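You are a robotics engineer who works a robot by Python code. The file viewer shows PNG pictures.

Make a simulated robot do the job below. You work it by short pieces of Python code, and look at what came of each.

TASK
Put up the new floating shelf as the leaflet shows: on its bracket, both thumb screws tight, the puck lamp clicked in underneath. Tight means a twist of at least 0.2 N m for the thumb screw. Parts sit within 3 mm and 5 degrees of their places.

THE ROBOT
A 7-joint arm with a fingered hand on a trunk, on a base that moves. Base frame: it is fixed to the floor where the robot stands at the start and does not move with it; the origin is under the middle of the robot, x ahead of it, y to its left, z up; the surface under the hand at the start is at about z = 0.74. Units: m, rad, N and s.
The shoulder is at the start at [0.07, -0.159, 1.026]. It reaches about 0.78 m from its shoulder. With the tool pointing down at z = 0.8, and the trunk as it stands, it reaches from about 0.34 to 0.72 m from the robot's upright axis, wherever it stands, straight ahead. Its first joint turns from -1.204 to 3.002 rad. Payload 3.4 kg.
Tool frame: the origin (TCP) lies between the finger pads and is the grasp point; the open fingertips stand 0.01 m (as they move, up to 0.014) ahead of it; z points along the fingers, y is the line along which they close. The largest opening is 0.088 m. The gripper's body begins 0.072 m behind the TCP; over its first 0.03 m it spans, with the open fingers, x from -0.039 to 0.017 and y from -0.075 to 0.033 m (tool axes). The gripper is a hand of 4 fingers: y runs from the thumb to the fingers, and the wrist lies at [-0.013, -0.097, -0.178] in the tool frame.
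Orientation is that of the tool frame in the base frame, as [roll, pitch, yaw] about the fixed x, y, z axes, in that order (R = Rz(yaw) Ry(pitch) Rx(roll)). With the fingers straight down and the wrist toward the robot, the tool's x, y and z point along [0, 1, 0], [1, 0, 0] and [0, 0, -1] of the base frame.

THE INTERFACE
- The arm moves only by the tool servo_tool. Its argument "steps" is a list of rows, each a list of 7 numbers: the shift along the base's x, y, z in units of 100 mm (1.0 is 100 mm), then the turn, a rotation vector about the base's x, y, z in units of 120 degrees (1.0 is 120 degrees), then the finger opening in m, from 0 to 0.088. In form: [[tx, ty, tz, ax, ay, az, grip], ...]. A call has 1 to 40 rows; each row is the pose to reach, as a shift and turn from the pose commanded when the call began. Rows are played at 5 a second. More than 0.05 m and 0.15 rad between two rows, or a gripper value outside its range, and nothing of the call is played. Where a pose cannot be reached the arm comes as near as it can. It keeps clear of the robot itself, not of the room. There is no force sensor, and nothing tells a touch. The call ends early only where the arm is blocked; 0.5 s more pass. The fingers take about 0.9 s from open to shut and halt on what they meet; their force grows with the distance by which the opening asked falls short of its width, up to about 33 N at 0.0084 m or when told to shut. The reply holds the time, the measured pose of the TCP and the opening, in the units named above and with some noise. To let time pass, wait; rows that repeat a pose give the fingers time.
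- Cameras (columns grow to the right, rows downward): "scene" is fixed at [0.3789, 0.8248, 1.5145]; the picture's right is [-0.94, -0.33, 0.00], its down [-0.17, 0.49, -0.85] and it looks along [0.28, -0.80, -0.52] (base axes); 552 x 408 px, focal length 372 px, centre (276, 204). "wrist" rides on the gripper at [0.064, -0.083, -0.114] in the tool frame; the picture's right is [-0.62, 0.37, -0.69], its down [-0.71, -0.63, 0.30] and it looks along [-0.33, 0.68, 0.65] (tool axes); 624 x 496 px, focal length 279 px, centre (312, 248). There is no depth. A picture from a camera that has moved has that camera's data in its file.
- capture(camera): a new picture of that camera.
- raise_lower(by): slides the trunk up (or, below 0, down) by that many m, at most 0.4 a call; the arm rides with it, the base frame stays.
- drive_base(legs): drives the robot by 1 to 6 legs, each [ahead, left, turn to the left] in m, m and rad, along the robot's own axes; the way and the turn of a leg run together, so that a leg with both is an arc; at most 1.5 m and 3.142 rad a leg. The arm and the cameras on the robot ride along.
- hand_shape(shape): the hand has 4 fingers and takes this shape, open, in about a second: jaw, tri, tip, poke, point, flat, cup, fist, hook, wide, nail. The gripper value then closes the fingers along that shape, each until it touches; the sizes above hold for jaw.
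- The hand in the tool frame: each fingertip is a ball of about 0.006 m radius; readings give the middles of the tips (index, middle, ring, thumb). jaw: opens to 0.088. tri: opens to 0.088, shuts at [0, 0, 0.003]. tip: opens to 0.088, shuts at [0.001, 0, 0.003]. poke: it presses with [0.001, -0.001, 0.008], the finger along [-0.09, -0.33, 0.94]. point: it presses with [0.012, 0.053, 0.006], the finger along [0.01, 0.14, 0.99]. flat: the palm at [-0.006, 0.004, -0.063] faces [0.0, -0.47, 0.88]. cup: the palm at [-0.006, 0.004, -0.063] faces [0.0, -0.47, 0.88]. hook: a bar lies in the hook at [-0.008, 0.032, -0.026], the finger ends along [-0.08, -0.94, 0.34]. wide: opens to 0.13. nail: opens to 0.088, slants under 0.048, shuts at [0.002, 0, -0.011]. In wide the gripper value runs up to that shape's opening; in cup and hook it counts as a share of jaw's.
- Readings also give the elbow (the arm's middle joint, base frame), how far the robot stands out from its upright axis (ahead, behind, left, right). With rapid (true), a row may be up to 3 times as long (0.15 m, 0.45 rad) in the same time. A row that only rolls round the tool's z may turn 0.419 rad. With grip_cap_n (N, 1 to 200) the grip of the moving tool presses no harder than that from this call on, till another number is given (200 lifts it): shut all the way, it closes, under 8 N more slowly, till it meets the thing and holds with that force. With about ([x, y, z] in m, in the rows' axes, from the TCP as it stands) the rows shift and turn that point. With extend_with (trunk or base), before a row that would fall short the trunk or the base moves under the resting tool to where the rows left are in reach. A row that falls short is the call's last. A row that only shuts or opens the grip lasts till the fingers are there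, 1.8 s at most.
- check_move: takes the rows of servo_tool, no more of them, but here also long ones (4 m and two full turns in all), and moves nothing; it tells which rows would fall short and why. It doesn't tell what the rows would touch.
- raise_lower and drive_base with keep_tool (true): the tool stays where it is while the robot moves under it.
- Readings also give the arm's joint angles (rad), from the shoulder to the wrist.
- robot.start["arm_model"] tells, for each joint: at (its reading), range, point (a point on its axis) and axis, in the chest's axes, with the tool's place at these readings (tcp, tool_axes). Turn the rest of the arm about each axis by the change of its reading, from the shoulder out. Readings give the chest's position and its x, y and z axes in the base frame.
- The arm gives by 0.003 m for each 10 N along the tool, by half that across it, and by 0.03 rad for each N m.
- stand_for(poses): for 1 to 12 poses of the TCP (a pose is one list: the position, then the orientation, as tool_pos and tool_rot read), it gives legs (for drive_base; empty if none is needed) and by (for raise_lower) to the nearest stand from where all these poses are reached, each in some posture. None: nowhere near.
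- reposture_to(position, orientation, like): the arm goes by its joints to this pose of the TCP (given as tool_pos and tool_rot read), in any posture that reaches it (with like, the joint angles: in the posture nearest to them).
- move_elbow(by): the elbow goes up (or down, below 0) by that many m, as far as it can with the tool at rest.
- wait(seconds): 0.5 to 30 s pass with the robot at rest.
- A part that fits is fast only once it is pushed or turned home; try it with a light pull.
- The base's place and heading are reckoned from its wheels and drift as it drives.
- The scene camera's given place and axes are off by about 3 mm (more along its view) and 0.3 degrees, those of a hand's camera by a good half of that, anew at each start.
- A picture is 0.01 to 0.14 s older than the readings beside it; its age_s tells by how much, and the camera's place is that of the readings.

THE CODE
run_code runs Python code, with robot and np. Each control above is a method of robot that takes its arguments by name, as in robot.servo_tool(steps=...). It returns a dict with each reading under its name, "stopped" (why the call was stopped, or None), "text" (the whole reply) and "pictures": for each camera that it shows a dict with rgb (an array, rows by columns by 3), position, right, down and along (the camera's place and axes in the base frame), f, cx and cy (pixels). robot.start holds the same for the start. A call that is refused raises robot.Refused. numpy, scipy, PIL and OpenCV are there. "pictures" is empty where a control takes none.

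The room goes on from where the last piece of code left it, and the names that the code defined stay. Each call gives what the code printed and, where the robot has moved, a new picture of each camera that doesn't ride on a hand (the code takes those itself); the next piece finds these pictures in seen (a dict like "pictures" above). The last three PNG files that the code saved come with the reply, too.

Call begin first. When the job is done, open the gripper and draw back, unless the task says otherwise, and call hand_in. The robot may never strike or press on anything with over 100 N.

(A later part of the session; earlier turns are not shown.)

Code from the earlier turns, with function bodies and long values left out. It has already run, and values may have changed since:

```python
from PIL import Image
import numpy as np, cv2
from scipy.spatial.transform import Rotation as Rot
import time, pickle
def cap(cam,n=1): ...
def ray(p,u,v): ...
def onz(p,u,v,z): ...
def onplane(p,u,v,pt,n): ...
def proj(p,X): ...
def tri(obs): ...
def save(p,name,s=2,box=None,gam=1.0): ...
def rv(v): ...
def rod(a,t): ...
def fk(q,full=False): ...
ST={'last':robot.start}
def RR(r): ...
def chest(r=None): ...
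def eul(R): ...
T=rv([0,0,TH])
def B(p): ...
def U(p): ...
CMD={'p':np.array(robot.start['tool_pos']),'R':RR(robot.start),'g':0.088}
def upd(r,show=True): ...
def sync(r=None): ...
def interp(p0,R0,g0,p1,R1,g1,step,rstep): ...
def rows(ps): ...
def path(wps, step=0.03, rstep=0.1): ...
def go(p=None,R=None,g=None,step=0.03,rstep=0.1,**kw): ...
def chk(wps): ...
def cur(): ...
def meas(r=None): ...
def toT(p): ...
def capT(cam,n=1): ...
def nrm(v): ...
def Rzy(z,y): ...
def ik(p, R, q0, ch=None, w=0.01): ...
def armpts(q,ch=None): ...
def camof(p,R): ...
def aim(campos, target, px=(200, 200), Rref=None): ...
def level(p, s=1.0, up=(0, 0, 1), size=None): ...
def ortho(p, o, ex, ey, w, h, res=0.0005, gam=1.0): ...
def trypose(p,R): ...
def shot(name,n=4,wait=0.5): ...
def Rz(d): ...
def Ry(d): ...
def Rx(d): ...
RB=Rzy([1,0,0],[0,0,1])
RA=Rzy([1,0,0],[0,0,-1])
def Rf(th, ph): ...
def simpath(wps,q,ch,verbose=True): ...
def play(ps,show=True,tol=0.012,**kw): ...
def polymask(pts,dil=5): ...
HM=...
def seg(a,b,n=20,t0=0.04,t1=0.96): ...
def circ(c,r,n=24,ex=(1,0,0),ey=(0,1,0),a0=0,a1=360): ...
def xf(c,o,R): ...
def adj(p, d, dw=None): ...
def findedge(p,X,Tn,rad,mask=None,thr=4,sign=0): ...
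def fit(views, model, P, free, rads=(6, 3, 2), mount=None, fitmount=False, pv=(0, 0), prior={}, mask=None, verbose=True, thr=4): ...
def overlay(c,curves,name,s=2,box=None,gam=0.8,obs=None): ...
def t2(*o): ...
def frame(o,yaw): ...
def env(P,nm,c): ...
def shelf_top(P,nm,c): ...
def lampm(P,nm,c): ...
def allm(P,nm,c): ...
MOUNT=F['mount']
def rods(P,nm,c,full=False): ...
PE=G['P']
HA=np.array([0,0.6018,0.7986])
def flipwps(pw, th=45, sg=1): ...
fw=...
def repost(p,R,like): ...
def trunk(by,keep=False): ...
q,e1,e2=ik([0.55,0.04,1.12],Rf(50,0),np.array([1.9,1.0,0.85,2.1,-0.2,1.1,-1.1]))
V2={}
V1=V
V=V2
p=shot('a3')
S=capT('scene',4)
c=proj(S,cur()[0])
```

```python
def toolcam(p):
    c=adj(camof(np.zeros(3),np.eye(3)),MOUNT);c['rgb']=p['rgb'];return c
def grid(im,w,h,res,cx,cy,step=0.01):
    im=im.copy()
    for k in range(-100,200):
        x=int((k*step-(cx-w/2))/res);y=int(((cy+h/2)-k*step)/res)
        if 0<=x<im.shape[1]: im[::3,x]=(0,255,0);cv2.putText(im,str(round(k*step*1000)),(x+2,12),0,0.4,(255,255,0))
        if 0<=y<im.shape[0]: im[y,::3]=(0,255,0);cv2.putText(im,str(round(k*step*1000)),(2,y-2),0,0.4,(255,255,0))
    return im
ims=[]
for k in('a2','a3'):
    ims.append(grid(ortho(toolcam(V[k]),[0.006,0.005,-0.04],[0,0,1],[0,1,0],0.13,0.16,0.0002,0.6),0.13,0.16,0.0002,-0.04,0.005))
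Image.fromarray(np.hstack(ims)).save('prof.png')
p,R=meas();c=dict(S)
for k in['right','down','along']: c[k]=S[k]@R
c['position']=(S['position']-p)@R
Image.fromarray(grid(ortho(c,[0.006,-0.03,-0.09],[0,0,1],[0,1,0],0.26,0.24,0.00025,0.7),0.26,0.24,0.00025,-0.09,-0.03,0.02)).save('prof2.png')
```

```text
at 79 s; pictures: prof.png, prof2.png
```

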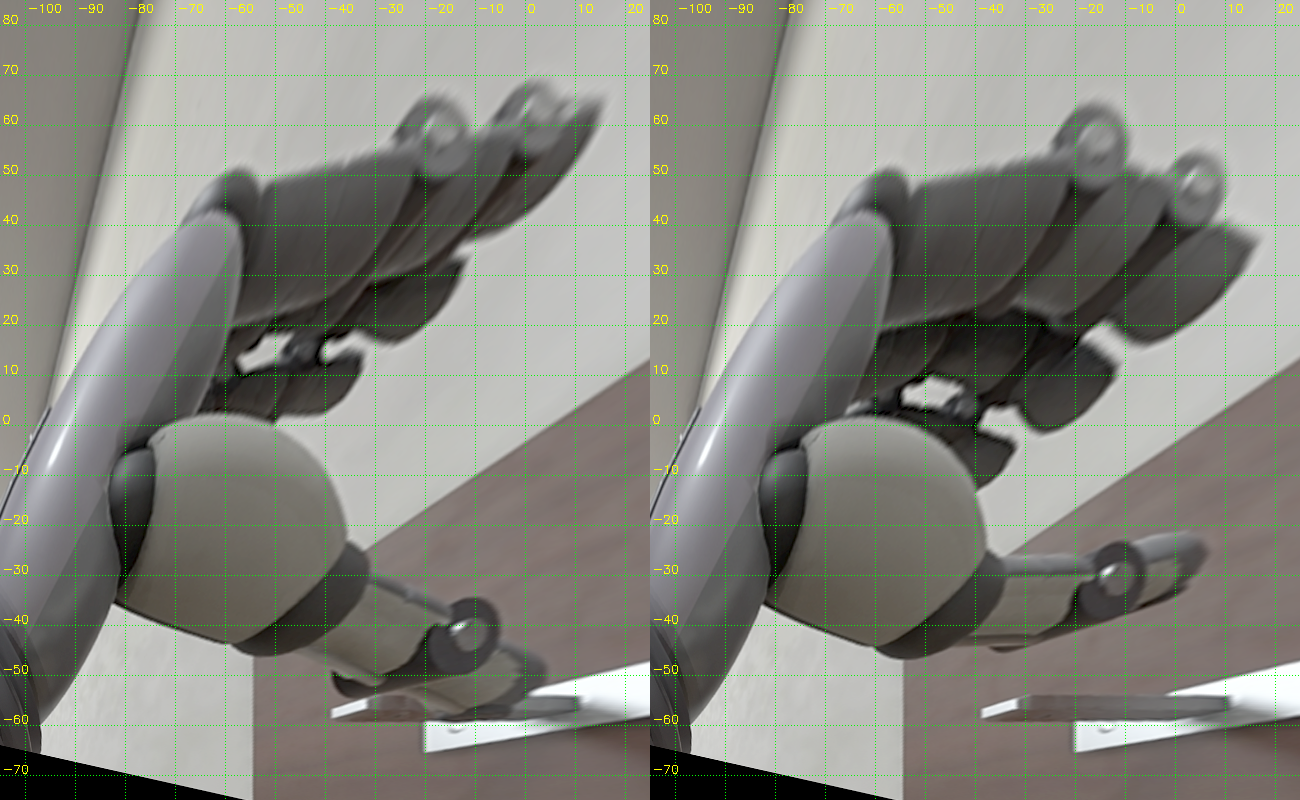

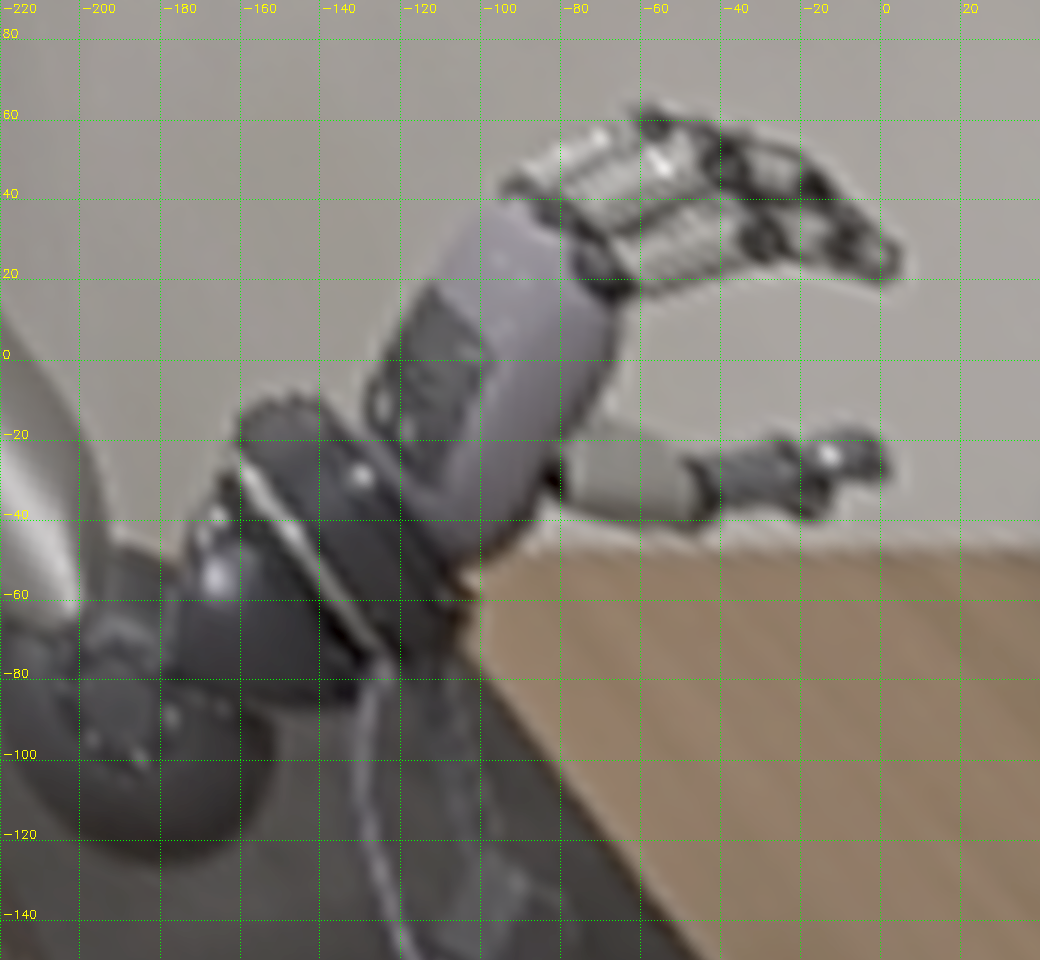

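```python
fw=flipwps([0.49,0.02,1.21],48,1)
back=[([0.62,0.05,1.01],Rf(30,0)),([0.58,0.04,1.02],Rf(70,0))]+fw[::-1]+[([0.54,0.03,0.97],Ry(25)@RA),([0.53,0.03,0.90],RA)]
print(chk(back))
go(g=0.088)
for i,w in enumerate(back):
    go(*w)
    if i in(3,5,7,8): shot('f%d'%i)
save(V['f8'],'w1.png')
```

```text
would fall short: row 9 (row 9: the arm would meet the robot's body; short by 0.041 m and 3.648 rad; another posture of the arm reaches the last pose; with extend_with the robot looks for a place from which the rows are in reach)
fingertips at the last pose, as now bent (base frame): [[0.518, -0.133, 0.874], [0.522, -0.119, 0.874], [0.522, -0.105, 0.874], [0.518, -0.128, 0.927]]
t 84.1 stop None posT [0.6609 0.0507 1.0106] err mm [0.9 0.7 0.6] rerr deg [-0.1 -0.  -0.2] open 0.0806 q [ 1.67  0.76  0.85  1.74 -0.88  1.59 -0.72]
t 86.0 stop None posT [0.6195 0.0494 1.0085] err mm [-0.5 -0.6 -1.5] rerr deg [ 0.1  0.2 -0.1] open 0.0806 q [ 2.    1.    0.82  2.17 -0.35  1.22 -1.04]
t 87.9 stop None posT [0.5815 0.0384 1.0193] err mm [ 1.5 -1.6 -0.7] rerr deg [-0.1 -0.3 -0.1] open 0.0806 q [ 2.45  1.    0.79  2.13  0.94  0.92 -1.76]
t 90.5 stop None posT [0.4794 0.0322 1.0087] err mm [ 1.5 -0.4  0.8] rerr deg [ 0.2 -0.2  0.1] open 0.0806 q [ 2.44  0.85  0.86  1.8   2.03  1.4  -2.4 ]
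t 92.6 stop None posT [0.4968 0.0502 1.0082] err mm [ 1.4  0.3 -1.2] rerr deg [0.1 0.  0.3] open 0.0806 q [ 2.49  0.81  0.77  1.79  2.08  1.35 -1.64]
t 95.5 stop None posT [0.5184 0.0511 1.0113] err mm [-1.6  1.5 -0.2] rerr deg [-0.1  0.1 -0.1] open 0.0806 q [ 2.56  0.76  0.67  1.8   2.14  1.29 -0.88]
t 97.6 stop None posT [0.537  0.0303 1.0124] err mm [-0.2 -1.7 -0.7] rerr deg [0.1 0.1 0.2] open 0.0806 q [ 2.62  0.7   0.56  1.8   2.22  1.23 -0.16]
t 100.5 stop None posT [0.5375 0.0085 1.0122] err mm [ 0.6  1.1 -0.8] rerr deg [ 0.1 -0.   0.1] open 0.0806 q [2.68 0.59 0.45 1.79 2.34 1.15 0.56]
t 102.0 stop None posT [0.5409 0.0296 0.9716] err mm [ 0.9 -0.4  1.6] rerr deg [0.3 0.2 0.1] open 0.0806 q [2.79 0.42 0.22 2.18 1.84 0.46 1.11]
t 104.3 stop None posT [0.5317 0.0294 0.9006] err mm [ 1.7 -0.6  0.6] rerr deg [ 0.1 -0.1 -0.2] open 0.0806 q [2.34 0.7  0.31 2.4  0.26 0.98 2.27]
at 105 s; pictures: scene, w1.png
```

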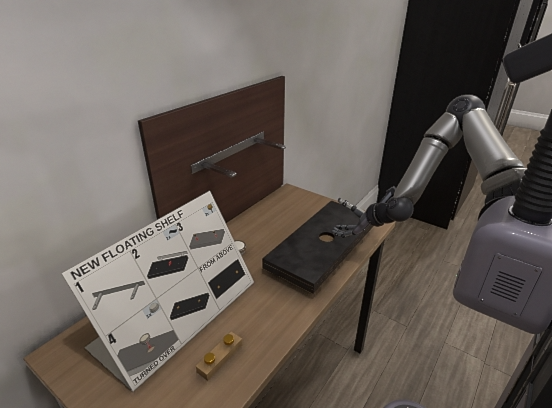

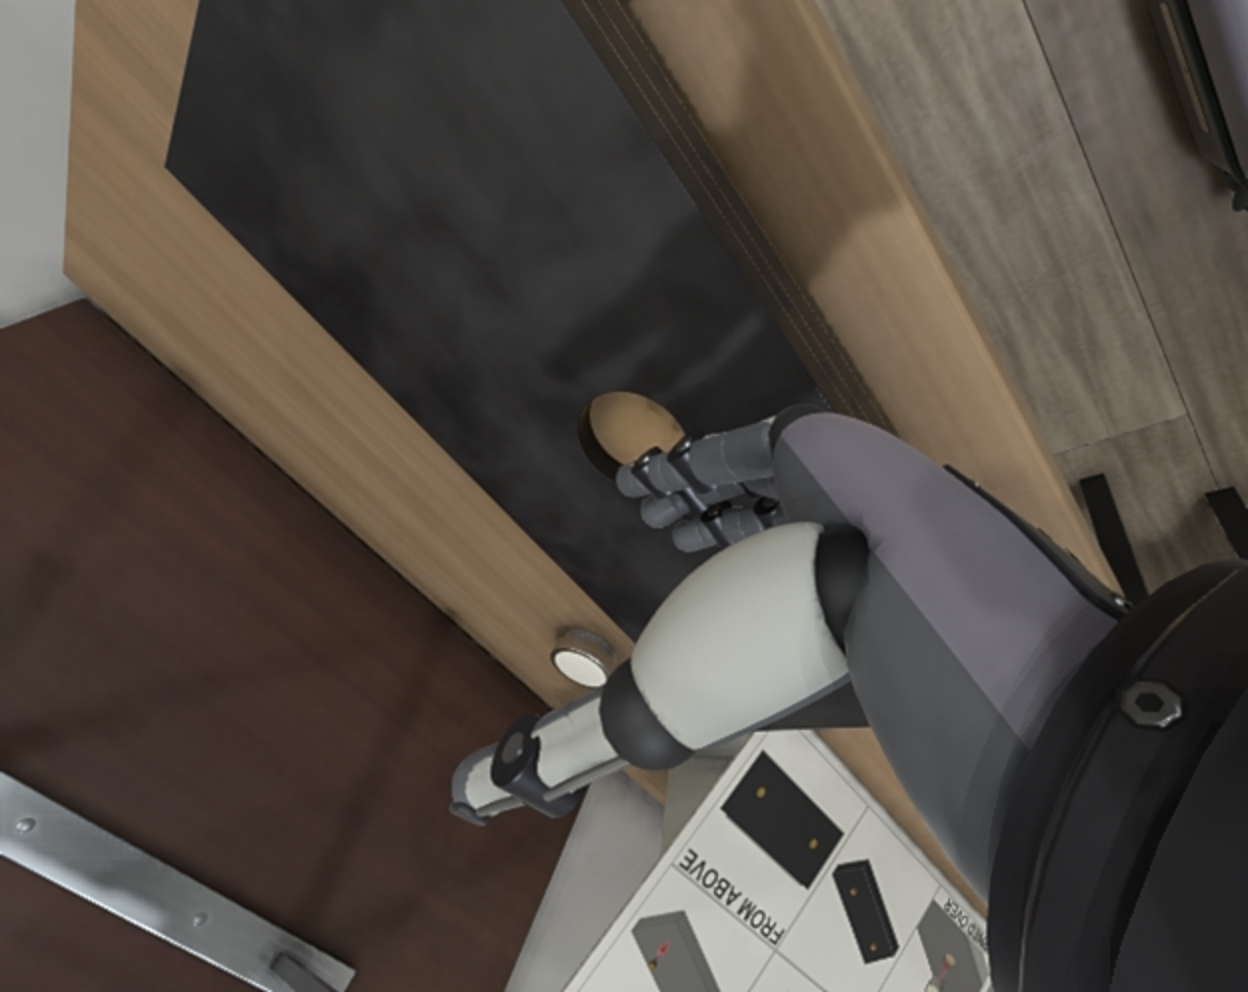

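```python
def safe(wps,**kw):
    t=chk(wps)
    if not t.startswith('every row'): raise RuntimeError(t)
    return play(path(wps,**kw))
RP=Ry(-20)@RA
print(chk([([0.44,0.03,0.86],Ry(-10)@RA),([0.425,0.03,0.80],RP),([0.41,0.03,0.74],RP)]))
safe([([0.50,0.03,0.89],RA),([0.44,0.03,0.86],Ry(-10)@RA),([0.425,0.03,0.80],RP)])
p=shot('u0');save(p,'w1.png',gam=0.7)
```

```text
would fall short: row 1 (row 1: joint 4 at its end (1 is at the shoulder); short by 0.051 m and 0.087 rad; another posture of the arm reaches the last pose; with extend_with the robot looks for a place from which the rows are in reach)
fingertips at the last pose, as now bent (base frame): [[0.418, -0.102, 0.694], [0.423, -0.089, 0.694], [0.424, -0.075, 0.693], [0.385, -0.087, 0.787]]
Traceback (most recent call last):
  File "code25", line 8, in <module>
    safe([([0.50,0.03,0.89],RA),([0.44,0.03,0.86],Ry(-10)@RA),([0.425,0.03,0.80],RP)])
    ~~~~^^^^^^^^^^^^^^^^^^^^^^^^^^^^^^^^^^^^^^^^^^^^^^^^^^^^^^^^^^^^^^^^^^^^^^^^^^^^^^
  File "code25", line 4, in safe
    if not t.startswith('every row'): raise RuntimeError(t)
                                      ^^^^^^^^^^^^^^^^^^^^^
RuntimeError: would fall short: row 2, 3 (row 2: joint 4 at its end (1 is at the shoulder); short by 0.057 m and 0.14 rad; another posture of the arm reaches the last pose; with extend_with the robot looks for a place from which the rows are in reach)
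fingertips at the last pose, as now bent (base frame): [[0.432, -0.106, 0.754], [0.437, -0.093, 0.754], [0.438, -0.079, 0.753], [0.4, -0.091, 0.847]]
at 107 s; pictures: scene
```

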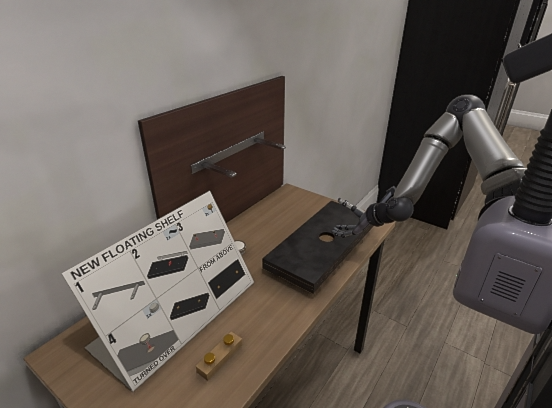

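```python
trunk(0.08,True)
wps=[([0.50,0.03,0.875],RA),([0.45,0.03,0.84],Ry(-5)@RA),([0.425,0.03,0.80],RP)]
print(chk(wps+[([0.41,0.03,0.74],RP)]))
safe(wps)
p=shot('u0');save(p,'w1.png',gam=0.7)
```

```text
t 110.8 stop None posT [0.5317 0.0279 0.8997] err mm [ 1.7 -2.1 -0.3] rerr deg [ 0.1 -0.3 -0.3] open 0.0806 q [1.99 0.66 0.36 2.24 0.04 1.08 2.4 ]
chest [0.0373 0.1927 1.1699]
every row is in reach
fingertips at the last pose, as now bent (base frame): [[0.419, -0.103, 0.694], [0.424, -0.09, 0.694], [0.425, -0.076, 0.693], [0.386, -0.088, 0.787]]
t 113.0 stop None posT [0.4259 0.0297 0.8007] err mm [ 0.9 -0.3  0.7] rerr deg [ 0.1  0.  -0.2] open 0.0806 q [ 1.24  0.57  0.41  2.   -0.53  1.76  2.58]
at 114 s; pictures: scene, w1.png
```

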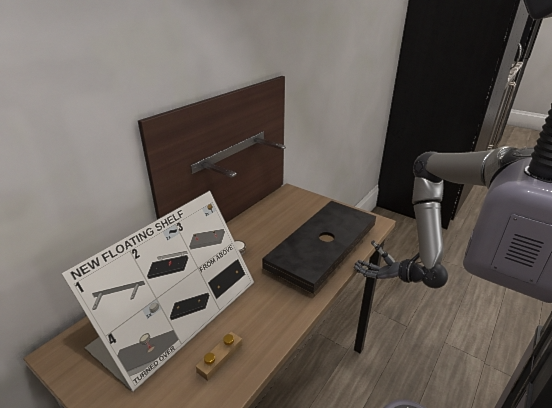

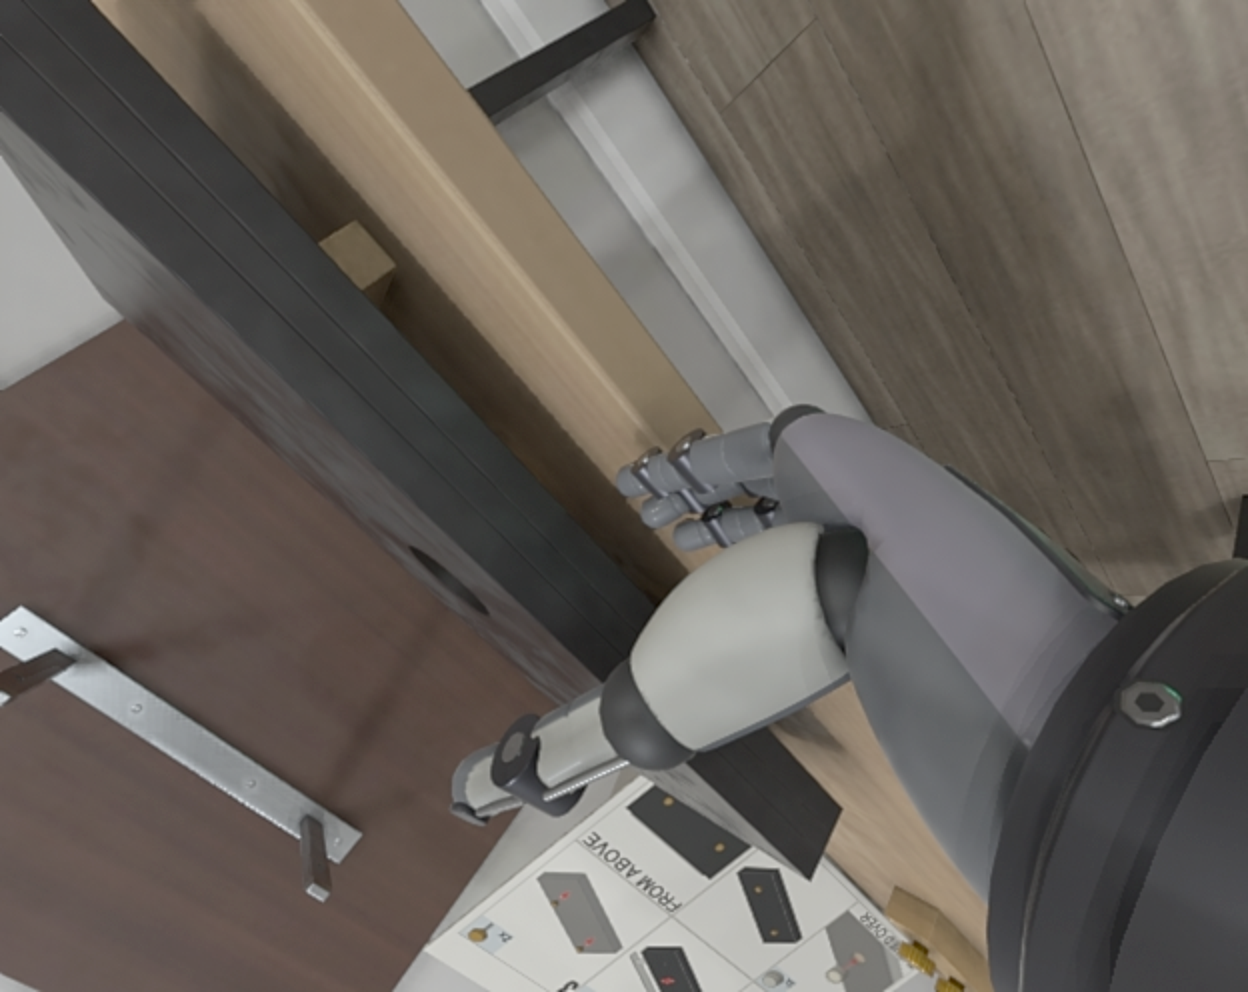

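```python
safe([([0.41,0.03,0.74],RP)])
p=shot('u1');save(p,'w1.png',gam=0.7)
safe([([0.425,0.03,0.80],RP)])
# canonical model frame: panel face at u=0.95, bracket centre v=0.05
PM=dict(PE);Rw=rv([0,0,-PE['wyaw']])
for a,b in(('lu','lv'),('su','sv'),('au','av')):
    x=Rw@[PE[a]-PE['wu'],PE[b]-PE['wv'],0];PM[a]=x[0]+0.95;PM[b]=x[1]+0.05
PM.update(wu=.95,wv=.05,wyaw=0.,lyaw=PE['lyaw']-PE['wyaw'],syaw=PE['syaw']-PE['wyaw'],du=0.,dv=0.,dz=0.,dyaw=0.,rs=.26)
print({k:round(v,4) for k,v in PM.items()})
def moved(model):
    def m(P,nm,c):
        R=rv([0,0,P['dyaw']]);c0=np.array([0.7,0.05,0]);o=c0-R@c0+[P['du'],P['dv'],P['dz']]
        return {k:xf(v,o,R)+tuple(v[2:]) for k,v in model(P,nm,{'position':(c['position']-o)@R}).items()}
    return m
def all2(P,nm,c):
    M={**env(P,nm,c),**rods(P,nm,c),**shelf_top(P,nm,c)};M.pop('kN',0);M.pop('kF',0);return M
vs={k:V[k] for k in['a0','a1','a2','f3','f5','f7','f8','u0','u1']}
G=fit(vs,moved(all2),PM,['du','dv','dyaw','dz'],rads=(10,6,3))
G=fit(vs,moved(all2),G['P'],['du','dv','dyaw','dz'],rads=(3,2),pv=(0.7,1.5));print(np.round(G['DW'],1))
for nm in vs: print(nm,{k[1]:(len(e),round(float(np.median(e)),1)) for k,e in G['det'].items() if k[0]==nm})
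overlay(G['cams']['u0'],moved(all2)(G['P'],'u0',V['u0']),'w2.png')
```

```text
t 116.9 stop None posT [0.4121 0.0319 0.7379] err mm [ 2.1  1.9 -2.1] rerr deg [ 0.1  0.1 -0.2] open 0.0793 q [ 1.    0.52  0.51  1.73 -0.57  1.72  2.62]
t 119.6 stop None posT [0.4251 0.0303 0.8003] err mm [0.1 0.3 0.3] rerr deg [ 0.1  0.2 -0. ] open 0.0792 q [ 1.2   0.62  0.47  2.   -0.58  1.74  2.52]
{'wu': 0.95, 'wv': 0.05, 'wyaw': 0.0, 'pl': np.float64(0.3199), 'pr': np.float64(-0.3204), 'pt': np.float64(1.2004), 'pth': np.float64(0.0149), 'bh': np.float64(0.029), 'bz': np.float64(1.01), 'bt': np.float64(0.0051), 'bL': np.float64(0.3607), 'tr': np.float64(-0.3386), 'tz': np.float64(0.74), 'lu': np.float64(0.6597), 'lv': np.float64(0.2867), 'lz': np.float64(0.7451), 'lyaw': np.float64(0.002), 'lt': np.float64(0.525), 'lh': np.float64(0.302), 'lw': np.float64(0.4197), 'su': np.float64(0.5758), 'sv': np.float64(0.0303), 'sz': np.float64(0.8033), 'syaw': np.float64(-0.0009), 'sW': np.float64(0.1802), 'sL': np.float64(0.4204), 'sT': 0.038, 'ku': np.float64(-0.0099), 'kr': np.float64(0.0255), 'kd': np.float64(0.0129), 'au': np.float64(0.8018), 'av': np.float64(0.201), 'az': np.float64(0.7645), 'ar': np.float64(0.0236), 'rs': 0.26, 'rv': np.float64(-0.0), 'rw': np.float64(0.02), 'rh': np.float64(0.0098), 'rz': np.float64(1.0106), 'rl': 0.135, 'hu': -0.105, 'du': 0.0, 'dv': 0.0, 'dz': 0.0, 'dyaw': 0.0}
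n 738 med 0.91 in<.7 0.43 {'du': '-2.2(0.0)', 'dv': '0.7(0.1)', 'dyaw': '5.3(0.2)', 'dz': '1.0(0.0)'}
n 734 med 0.143 in<.7 0.88 {'du': '-1.4(0.3)', 'dv': '0.6(0.3)', 'dyaw': '6.3(0.5)', 'dz': '-0.2(0.3)'}
[[ 0.3 -0.2  0.9 -0.4 -0.9 -1.5]
 [ 1.   0.1 -0.3  1.1 -1.7 -0.6]
 [ 0.4 -1.  -1.3  0.8 -0.5  2.4]
 [ 0.2 -0.5 -0.  -1.8 -0.9 -0.6]
 [-0.8  0.6 -0.3  1.   0.8 -0.7]
 [-0.3  1.9  1.5  1.   0.1 -2.4]
 [ 0.1  0.5  1.   0.7  3.9 -0. ]
 [-0.5 -0.8 -0.3 -0.2  3.1  2. ]
 [-0.4 -0.6 -1.1  0.4  4.4  1.7]]
a0 {'pL': (10, 0.1), 'pT': (13, -0.0), 'bB': (14, -0.1), 'bL': (3, -0.1), 'bR': (3, -0.1), 'tR': (6, 0.1), 'lT': (3, 0.1), 'rLa': (7, -0.0), 'rLb': (7, -0.2), 'rRa': (8, 0.0), 'rRb': (8, 0.1), 'sB': (18, -0.0)}
a1 {'pL': (7, 0.1), 'pR': (8, -0.1), 'pT': (13, -0.1), 'bB': (14, -0.0), 'bT': (14, -0.6), 'bL': (3, -0.2), 'rLa': (10, -0.0), 'rLb': (10, 0.8), 'rRa': (8, 0.6), 'rRb': (4, 0.2)}
a2 {'pL': (2, 0.2), 'pR': (6, -0.2), 'pT': (16, -0.4), 'bB': (14, -0.2), 'bT': (14, -0.0), 'bR': (2, -0.4), 'rLa': (10, 0.1), 'rLb': (8, -0.9), 'rRb': (3, 1.5)}
f3 {'tR': (10, -0.0), 'sF': (17, 0.0), 'sB': (24, -0.0), 'sL': (14, -0.0), 'sR': (5, 0.1)}
f5 {'sF': (16, 0.1), 'sB': (24, -0.0), 'sL': (6, -0.1), 'sR': (14, 0.0)}
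f7 {'pL': (3, 0.0), 'tR': (1, -1.2), 'lL': (2, 0.3), 'sF': (14, -0.4), 'sB': (20, 0.1), 'sR': (11, -0.0)}
f8 {'pL': (6, -0.1), 'pR': (1, -0.1), 'bB': (13, 0.0), 'bT': (11, -1.3), 'tR': (9, 0.1), 'rLa': (2, -0.3), 'rLb': (1, -0.9), 'sF': (6, -0.8), 'sB': (18, 0.1), 'sL': (5, 0.0), 'sR': (6, -0.0)}
u0 {'pL': (6, -0.0), 'pR': (4, -0.2), 'bB': (14, -0.1), 'bT': (14, -0.2), 'bL': (3, -0.0), 'bR': (1, -0.2), 'tR': (1, 1.0), 'lT': (2, 1.1), 'lL': (2, -0.2), 'rLa': (9, -0.4), 'rLb': (5, -0.4), 'rRa': (8, 1.6), 'rRb': (7, -0.1), 'sF': (13, -0.2), 'sB': (7, 0.4), 'sL': (11, -0.0), 'sR': (9, 0.2)}
u1 {'pL': (6, -0.4), 'bB': (14, -0.3), 'bT': (14, 0.1), 'bL': (3, -0.4), 'tR': (5, 0.2), 'rLa': (10, 0.0), 'rLb': (8, -0.6), 'sF': (18, -0.1), 'sB': (14, 1.3), 'sL': (1, 2.1)}
at 120 s; pictures: scene, w1.png, w2.png
```

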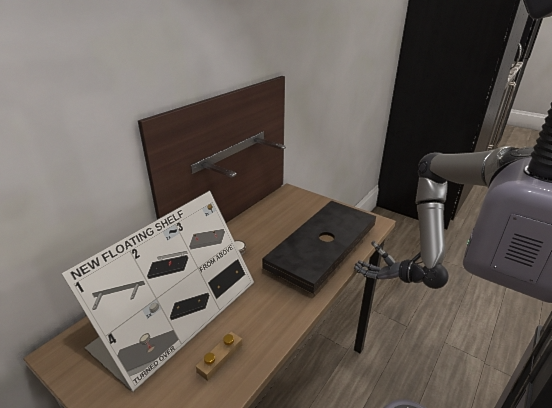

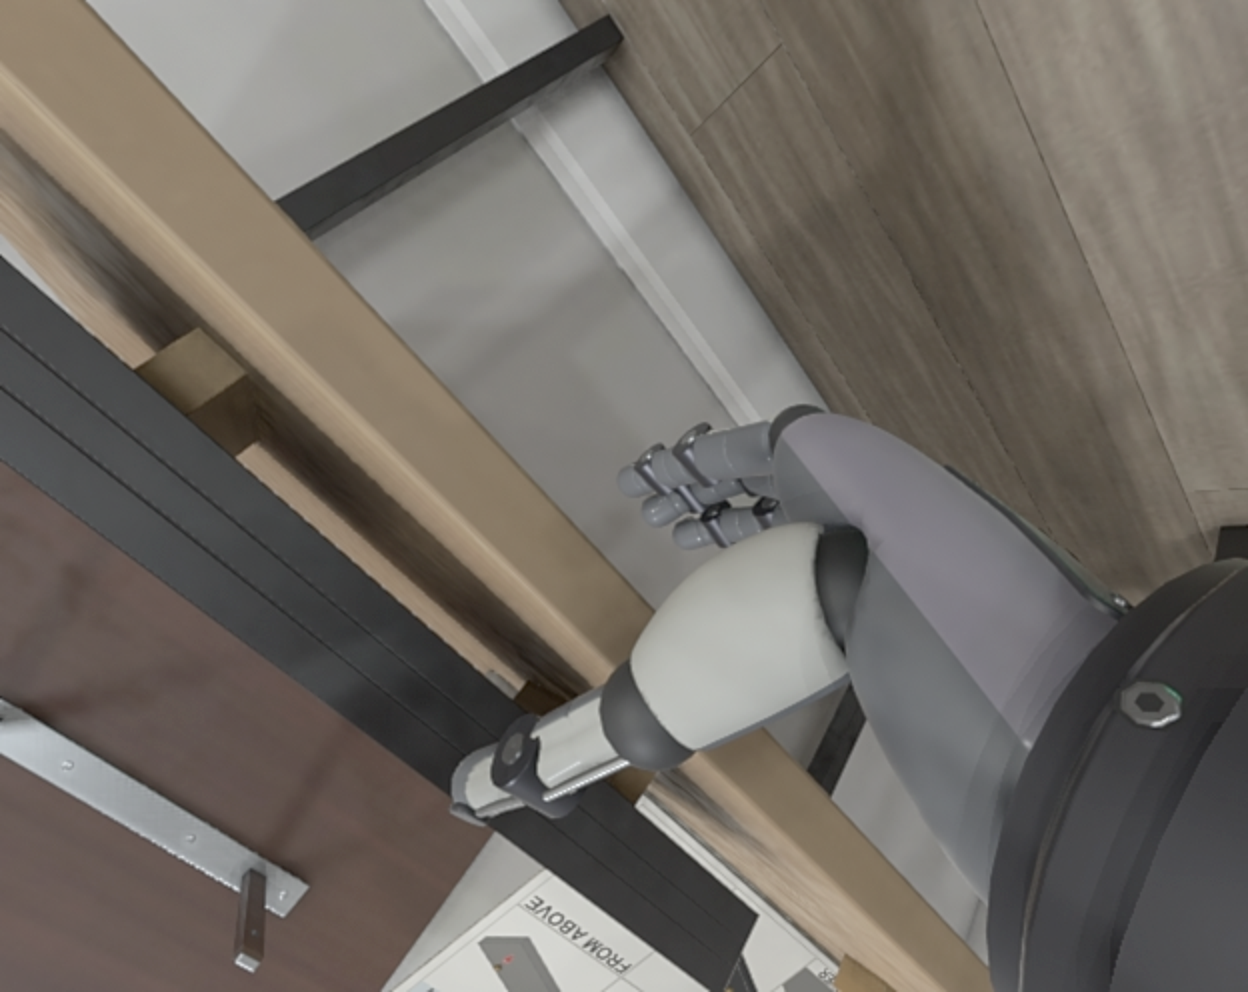

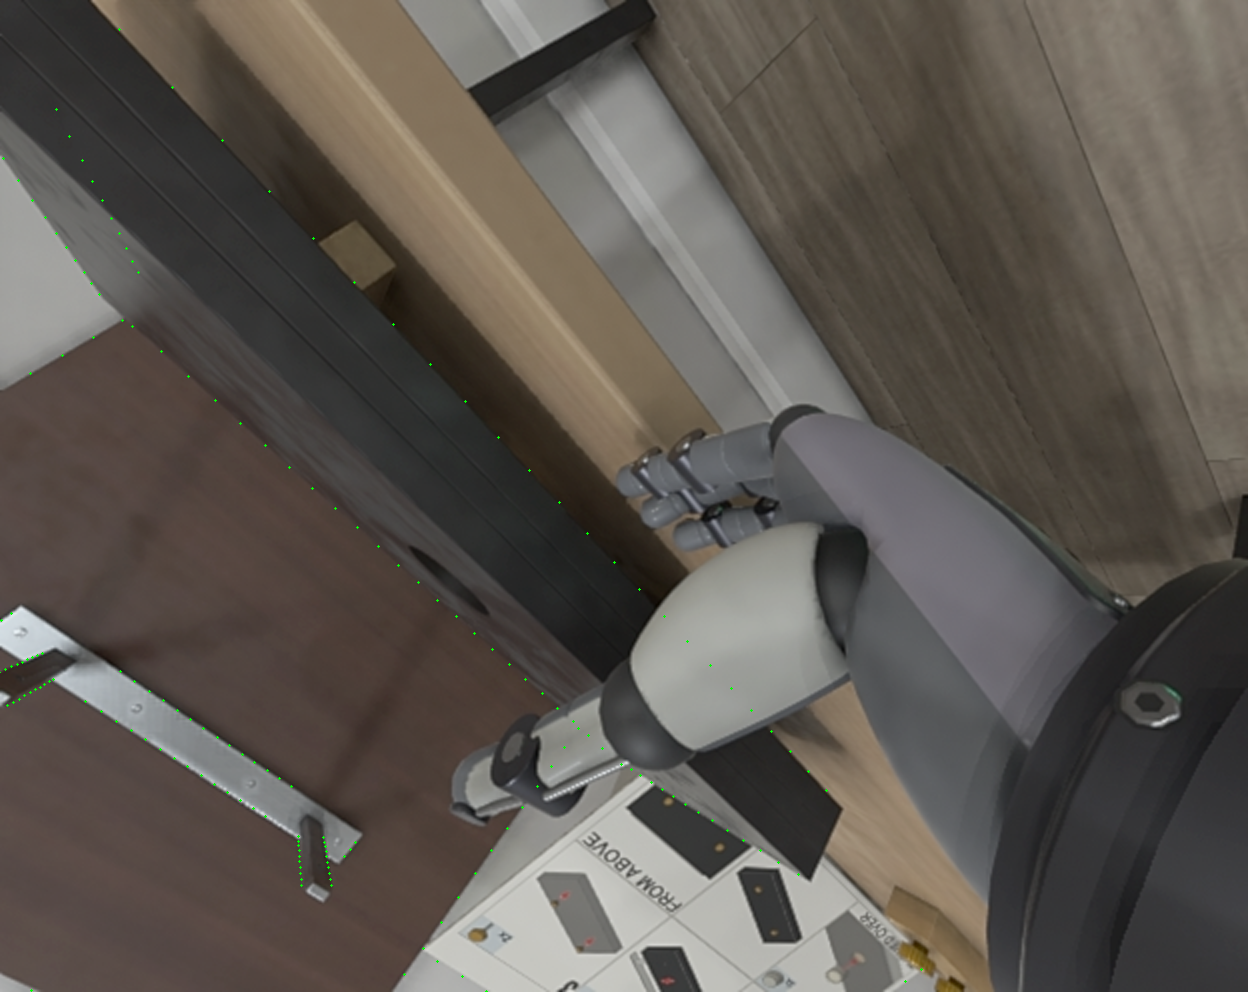

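```python
def fit(views,model,P,free,rads=(6,3,2),mount=None,fitmount=False,pv=(0,0),prior={},mask=None,verbose=True,thr=4,iters=5):
    P=dict(P);mount=np.array(MOUNT if mount is None else mount,float);names=list(views);DW=np.zeros((len(names),6));P0=dict(P)
    isw=[views[n]['rgb'].shape[0]==496 for n in names]
    def cam(i,m,d): return adj(views[names[i]],m if isw[i] else np.zeros(6),d)
    nf=len(free);nm_=6 if fitmount else 0;N=nf+nm_+(6*len(names) if pv[0] else 0)
    for rad in rads:
        obs=[]
        for i,nm in enumerate(names):
            c=cam(i,mount,DW[i]);o={};mk=views[nm].get('mask',(HM if mask is None else mask) if isw[i] else None)
            for k,cv in model(P,nm,views[nm]).items():
                ok,uv,n=findedge(c,cv[0],cv[1],rad,mk,thr,cv[2] if len(cv)>2 else 0)
                if ok.any(): o[k]=(ok,uv[ok],n[ok])
            obs.append(o)
        for it in range(iters):
            H=np.zeros((N,N));g=np.zeros(N);det={}
            for i,nm in enumerate(names):
                o=obs[i]
                if not o: continue
                M0=model(P,nm,views[nm]);ks=[k for k in o if k in M0]
                uv=np.vstack([o[k][1] for k in ks]);n=np.vstack([o[k][2] for k in ks])
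                def pts(Q):
                    M=model(Q,nm,views[nm]);return np.vstack([M.get(k,M0[k])[0][o[k][0]] for k in ks])
                def er(c,X): return ((proj(c,X)-uv)*n).sum(1)
                c=cam(i,mount,DW[i]);X=pts(P);e=er(c,X);J=np.zeros((len(e),N));a=0
                for k in ks: b=a+len(o[k][1]);det[nm,k]=e[a:b];a=b
                for j,k in enumerate(free): J[:,j]=(er(c,pts({**P,k:P[k]+1e-6}))-e)/1e-3
                for j in range(6):
                    d=np.zeros(6);d[j]=1e-3
                    if fitmount: J[:,nf+j]=(er(cam(i,mount+d,DW[i]),X)-e)/1e-3
                    if pv[0]: J[:,nf+nm_+6*i+j]=(er(cam(i,mount,DW[i]+d),X)-e)/1e-3
                sc=max(0.3,rad/4*(1-it/(iters-1)));w=1/(1+(e/sc)**2/2)/0.3**2
                H+=J.T@(J*w[:,None]);g+=J.T@(w*e)
            for j,k in enumerate(free):
                s=prior.get(k,0.1)*1e3;H[j,j]+=1/s**2;g[j]+=(P[k]-P0[k])*1e3/s**2
            if fitmount: H[nf:nf+6,nf:nf+6]+=np.eye(6)/9;g[nf:nf+6]+=mount/9
            if pv[0]:
                s=np.tile([pv[0]]*3+[pv[1]]*3,len(names));H[nf+nm_:,nf+nm_:]+=np.diag(1/s**2);g[nf+nm_:]+=DW.ravel()/s**2
            dx=-np.linalg.solve(H,g)
            for j,k in enumerate(free): P[k]=float(P[k]+dx[j]*1e-3)
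            if fitmount: mount=mount+dx[nf:nf+6]
            if pv[0]: DW=DW+dx[nf+nm_:].reshape(-1,6)
    al=np.concatenate(list(det.values()));sd=np.sqrt(np.diag(np.linalg.inv(H)))
    if verbose: print('n',len(al),'med',round(np.median(abs(al)),3),'in<.7',round((abs(al)<.7).mean(),2),' '.join('%s=%.1f(%.1f)'%(k,P[k]*1e3,sd[i]) for i,k in enumerate(free)))
    return dict(P=P,mount=mount,DW=DW,det=det,cams={n:cam(i,mount,DW[i]) for i,n in enumerate(names)},obs=dict(zip(names,obs)),sd=sd)
def report(G):
    for nm in G['cams']: print(nm,' '.join('%s:%d/%.1f'%(k[1],len(e),np.median(e)) for k,e in G['det'].items() if k[0]==nm))
def all3(P,nm,c):
    Q=P if nm.startswith('2') else {**P,'du':P['du1'],'dv':P['dv1'],'dyaw':P['dyaw1'],'dz':0}
    def m(P,nm,c):
        M={**env(P,nm,c),**rods(P,nm,c),**shelf_top(P,nm,c)}
        if nm in('2u0','2u1'): M.pop('kN',0);M.pop('kF',0);M.pop('sB',0)
        if nm[0]=='1' and nm!='1n3': M.update(lampm(P,nm,c))
        return M
    return moved(m)(Q,nm,c)
Q=dict(G['P']);Q.update(du1=PE['wu']-.95+0.0,dv1=PE['wv']-.05-0.25*PE['wyaw'],dyaw1=PE['wyaw'])
vs2={**{'1'+k:v for k,v in V1.items()},**{'2'+k:v for k,v in vs.items()}}
fr='du dv dyaw du1 dv1 dyaw1 pl pr pt pth bh bz bt bL tr lu lv lyaw lt lh lw su sv sz syaw sW sL sT ku kr kd au av az ar rs rw rh rz'.split()
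Q['dz']=0;t0=time.time()
G2=fit(vs2,all3,Q,fr,rads=(4,2.5,2),fitmount=True,pv=(0.7,1.5));print(time.time()-t0,G2['mount']);print(np.round(G2['DW'],1))
```

```text
n 1740 med 0.104 in<.7 0.95 du=-2.4(0.5) dv=0.3(0.3) dyaw=6.1(0.7) du1=-0.3(0.5) dv1=-0.6(0.3) dyaw1=5.8(0.8) pl=319.7(0.4) pr=-319.7(0.4) pt=1200.7(0.4) pth=14.6(1.1) bh=29.5(0.1) bz=1010.9(0.3) bt=5.1(0.3) bL=360.2(0.4) tr=-338.7(0.3) lu=661.2(0.8) lv=286.0(0.5) lyaw=4.0(1.6) lt=524.1(1.3) lh=301.8(0.4) lw=420.3(1.0) su=576.7(0.4) sv=30.2(0.2) sz=803.7(0.2) syaw=-0.4(0.5) sW=179.8(0.2) sL=419.6(0.4) sT=37.7(0.1) ku=-9.9(0.1) kr=25.5(0.1) kd=12.9(0.1) au=802.6(0.3) av=200.9(0.2) az=764.9(0.3) ar=23.6(0.0) rs=260.6(0.3) rw=19.1(0.1) rh=10.0(0.1) rz=1010.7(0.3)
23.143991947174072 [ 1.1903 -0.1841 -0.2527  2.205   2.6833 -0.5516]
[[-0.9 -0.5 -0.8  1.7  0.8 -0.8]
 [ 0.4 -0.6  0.   0.7  0.8  0.5]
 [-0.5 -0.   0.1  0.3 -0.7 -0.1]
 [ 1.3 -0.4 -0.5  0.7  1.4  0.1]
 [-0.8  0.8  0.3  0.2  1.7 -1. ]
 [ 0.8  0.5 -0.7 -0.1  0.9 -0.4]
 [-0.9 -0.6  1.  -0.5 -0.9 -0.1]
 [-0.3 -0.3  0.8 -1.1 -0.3  0.9]
 [ 1.   0.4  0.   0.  -1.2  0.8]
 [-0.2  0.4 -0.1  0.6 -0.1  1.1]
 [-0.1  0.2 -0.4 -0.4  1.   0.7]
 [ 0.2  0.1 -0.9 -0.2 -0.5 -0.2]
 [-0.  -0.2  0.9 -0.7 -0.8 -0.7]
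 [ 0.8  0.5 -0.6 -0.1 -2.4 -0.7]
 [ 0.  -0.1 -0.4 -0.8  0.1  1.6]
 [ 0.3 -0.5 -0.2 -1.1 -0.9 -0.3]
 [-0.4  0.3 -0.4  0.9  0.  -0.3]
 [ 0.4  0.7  0.8  0.7 -1.  -1.2]
 [-0.2  0.3  1.  -0.4  1.4 -0.4]
 [-0.1 -0.7 -0.3 -0.9  0.   0.8]
 [-0.7 -0.3 -0.6  0.7  2.4  1. ]]
at 120 s; pictures: none, as the robot has not moved
```

```python
MOUNT=G2['mount'];PM=dict(G2['P']);PM.update(rw=.02,rh=.01,rs=.26,sT=.038,sW=.18,sL=.42)
O=np.zeros(3)
def B(p): return T@np.array(p,float)+O
def UP(p): return (np.array(p,float)-O)@T
def reframe(Q):
    global T,O
    R=rv([0,0,Q['dyaw']]);c0=np.array([0.7,0.05,0]);o=c0-R@c0+[Q['du'],Q['dv'],Q['dz']]
    O=O+T@o;T=T@R
def cur(): return UP(CMD['p']),T.T@CMD['R']
def meas(r=None):
    r=r or ST['last']; return UP(r['tool_pos']),T.T@RR(r)
def toT(p):
    q=dict(p);q['position']=UP(p['position'])
    for k in ['right','down','along']: q[k]=U(p[k])
    return q
def upd(r,show=True):
    ST['last']=r
    if show:
        print('t',r.get('time'),'stop',r['stopped'],'pos',UP(r['tool_pos']),'err',np.round(1000*U(np.array(r['tool_pos'])-CMD['p']),1),'rerr',np.round(np.degrees(U(Rot.from_matrix(RR(r)@CMD['R'].T).as_rotvec())),1),'open',r['opening'],'q',np.round(r['joint angles'],2))
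    return r
reframe(PM);PM.update(du=0.,dv=0.,dz=0.,dyaw=0.)
def tips(r=None):
    r=r or ST['last'];p,R=meas(r);return p+np.array(r['fingertips'])@R.T
V={}
safe([([0.455,0.029,0.802],RP,0.088)],step=0.01)
p=shot('g0');upd(ST['last']);print(ST['last']['fingertips']);print(tips())
save(p,'w1.png',4,(200,150,450,350),0.7)
def scrop(X,name='s.png',w=60,h=45,s=10,gam=0.8):
    S=capT('scene',4);c=proj(S,X);save(S,name,s,(int(c[0])-w,int(c[1])-h,int(c[0])+w,int(c[1])+h),gam);return S
S=scrop([0.47,0.03,0.78])
```

```text
t 122.8 stop None pos [0.4515 0.0304 0.8037] err [-3.5  1.4  1.7] rerr [0.2 0.7 0.4] open 0.0795 q [ 1.26  0.64  0.48  1.97 -0.55  1.64  2.53]
t 123.3 stop None pos [0.4529 0.0287 0.8051] err [-2.1 -0.3  3.1] rerr [0.3 0.6 0.2] open 0.079 q [ 1.26  0.64  0.48  1.98 -0.55  1.63  2.53]
[[0.0047, 0.0479, 0.0028], [-0.0097, 0.0469, 0.0038], [-0.023, 0.0506, -0.0002], [0.0, -0.0503, 0.0014]]
[[0.4714 0.0242 0.7608]
 [0.472  0.0386 0.7622]
 [0.4694 0.052  0.7574]
 [0.4375 0.0284 0.853 ]]
at 124 s; pictures: scene, w1.png, s.png
```

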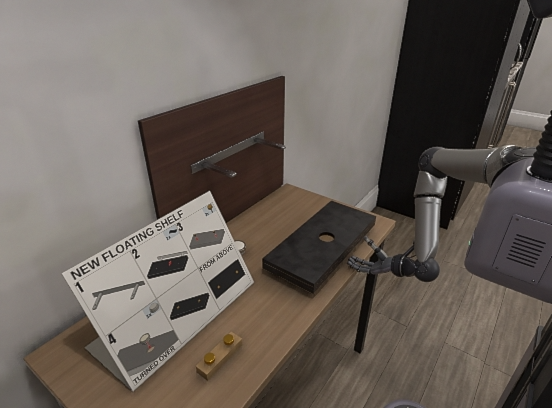

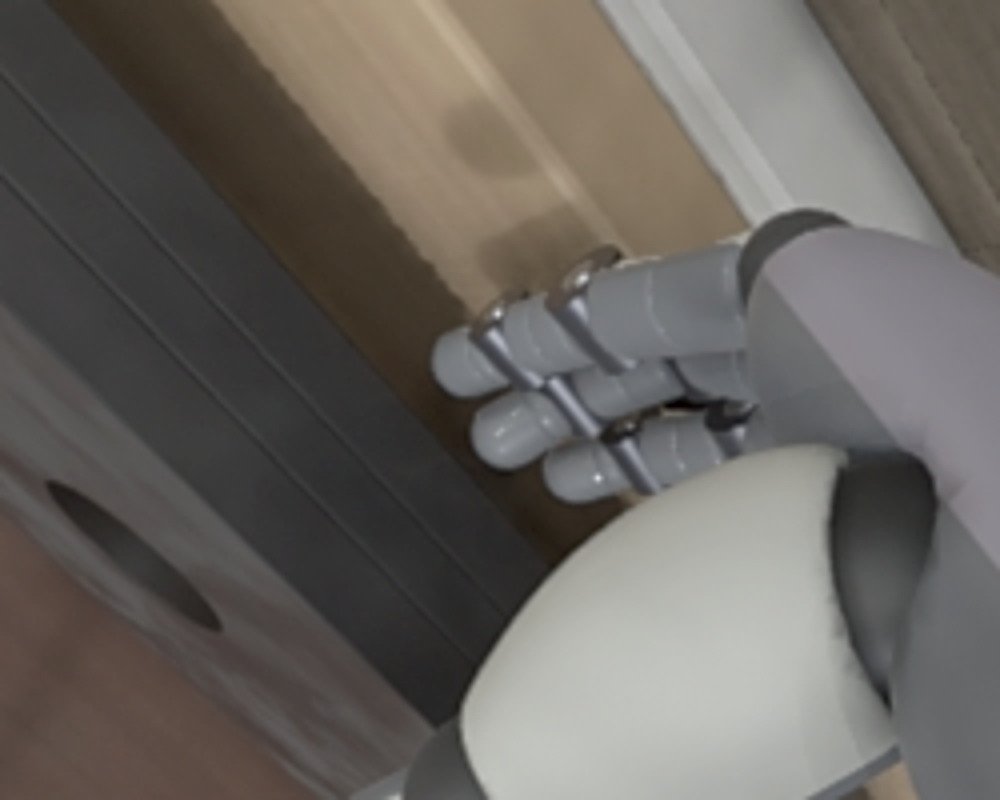

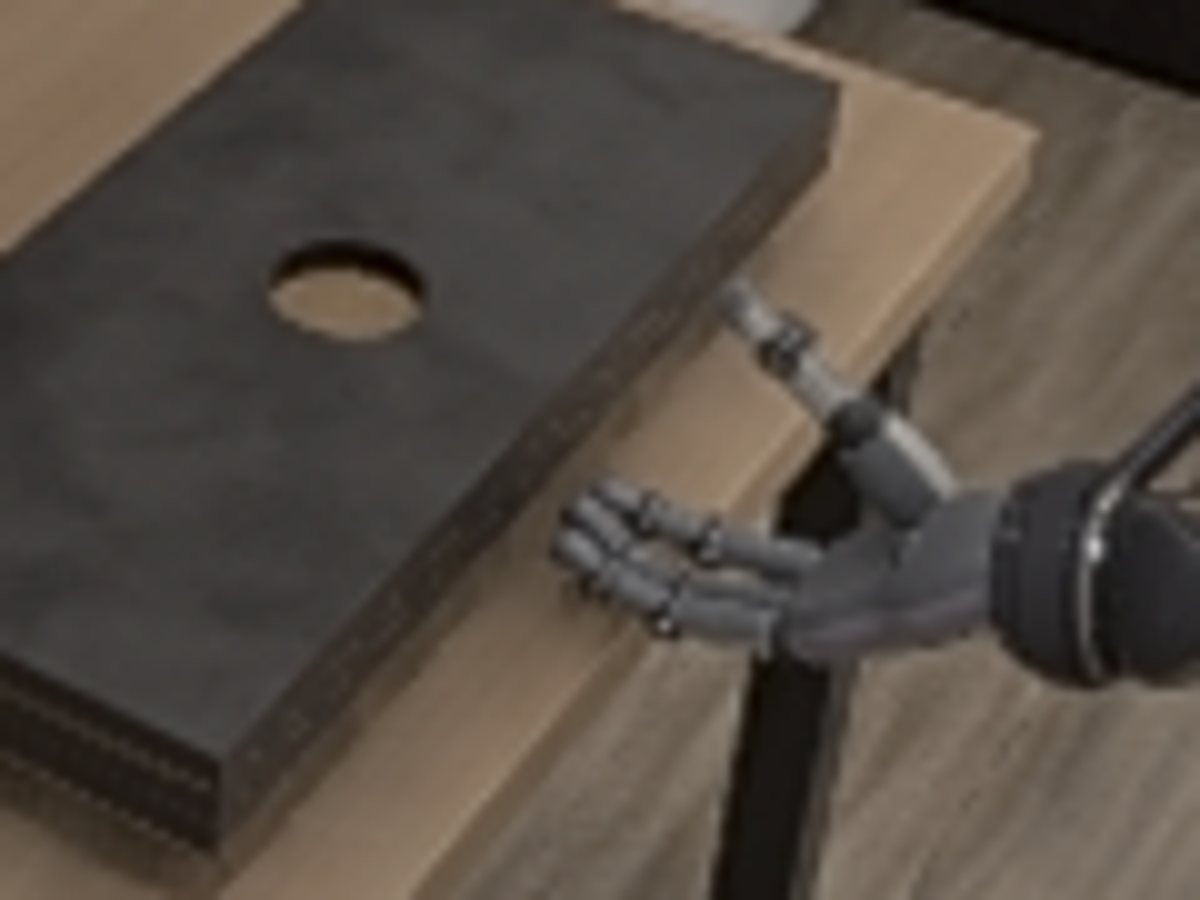

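```python
RG=Ry(-3)@RA
safe([([0.44,0.029,0.812],RP),([0.44,0.029,0.806],RG)],step=0.01,rstep=0.06)
print(ST['last']['fingertips'])
r=robot.hand_shape(shape='jaw');upd(r);print(r['fingertips']);CMD['g']=0.088
safe([([0.472,0.029,0.803],RG)],step=0.008)
p=shot('g1');upd(ST['last']);print(ST['last']['fingertips']);print(tips())
save(p,'w1.png',4,(200,150,450,350),0.7)
S=scrop([0.47,0.03,0.78])
```

```text
t 127.7 stop None pos [0.4399 0.0278 0.806 ] err [-0.1 -1.2  0. ] rerr [ 0.  -0.   0.2] open 0.0795 q [ 1.45  0.74  0.44  2.19 -0.35  1.42  2.43]
[[0.0047, 0.0479, 0.0028], [-0.0092, 0.0502, 0.0035], [-0.023, 0.0506, -0.0002], [0.0, -0.0503, 0.0014]]
t 128.6 stop None pos [0.44   0.0275 0.8059] err [-0.  -1.5 -0.1] rerr [ 0.  -0.   0.1] open 0.0795 q [ 1.45  0.74  0.44  2.19 -0.35  1.42  2.43]
[[0.0047, 0.0479, 0.0028], [-0.0092, 0.0502, 0.0035], [-0.023, 0.0506, -0.0002], [0.0, -0.0503, 0.0014]]
t 130.1 stop None pos [0.4722 0.0311 0.8021] err [ 0.2  2.1 -0.9] rerr [-0.1  0.  -0. ] open 0.0795 q [ 1.47  0.71  0.48  2.11 -0.3   1.32  2.43]
t 130.6 stop None pos [0.4724 0.0313 0.8022] err [ 0.4  2.3 -0.8] rerr [ 0.  -0.   0.1] open 0.0795 q [ 1.47  0.71  0.48  2.11 -0.3   1.32  2.43]
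[[0.0047, 0.0479, 0.0028], [-0.0092, 0.0502, 0.0035], [-0.023, 0.0506, -0.0002], [0.0, -0.0503, 0.0014]]
[[0.4777 0.0266 0.7545]
 [0.4785 0.0405 0.7523]
 [0.4748 0.0543 0.7517]
 [0.4711 0.0313 0.8525]]
at 131 s; pictures: scene, w1.png, s.png
```

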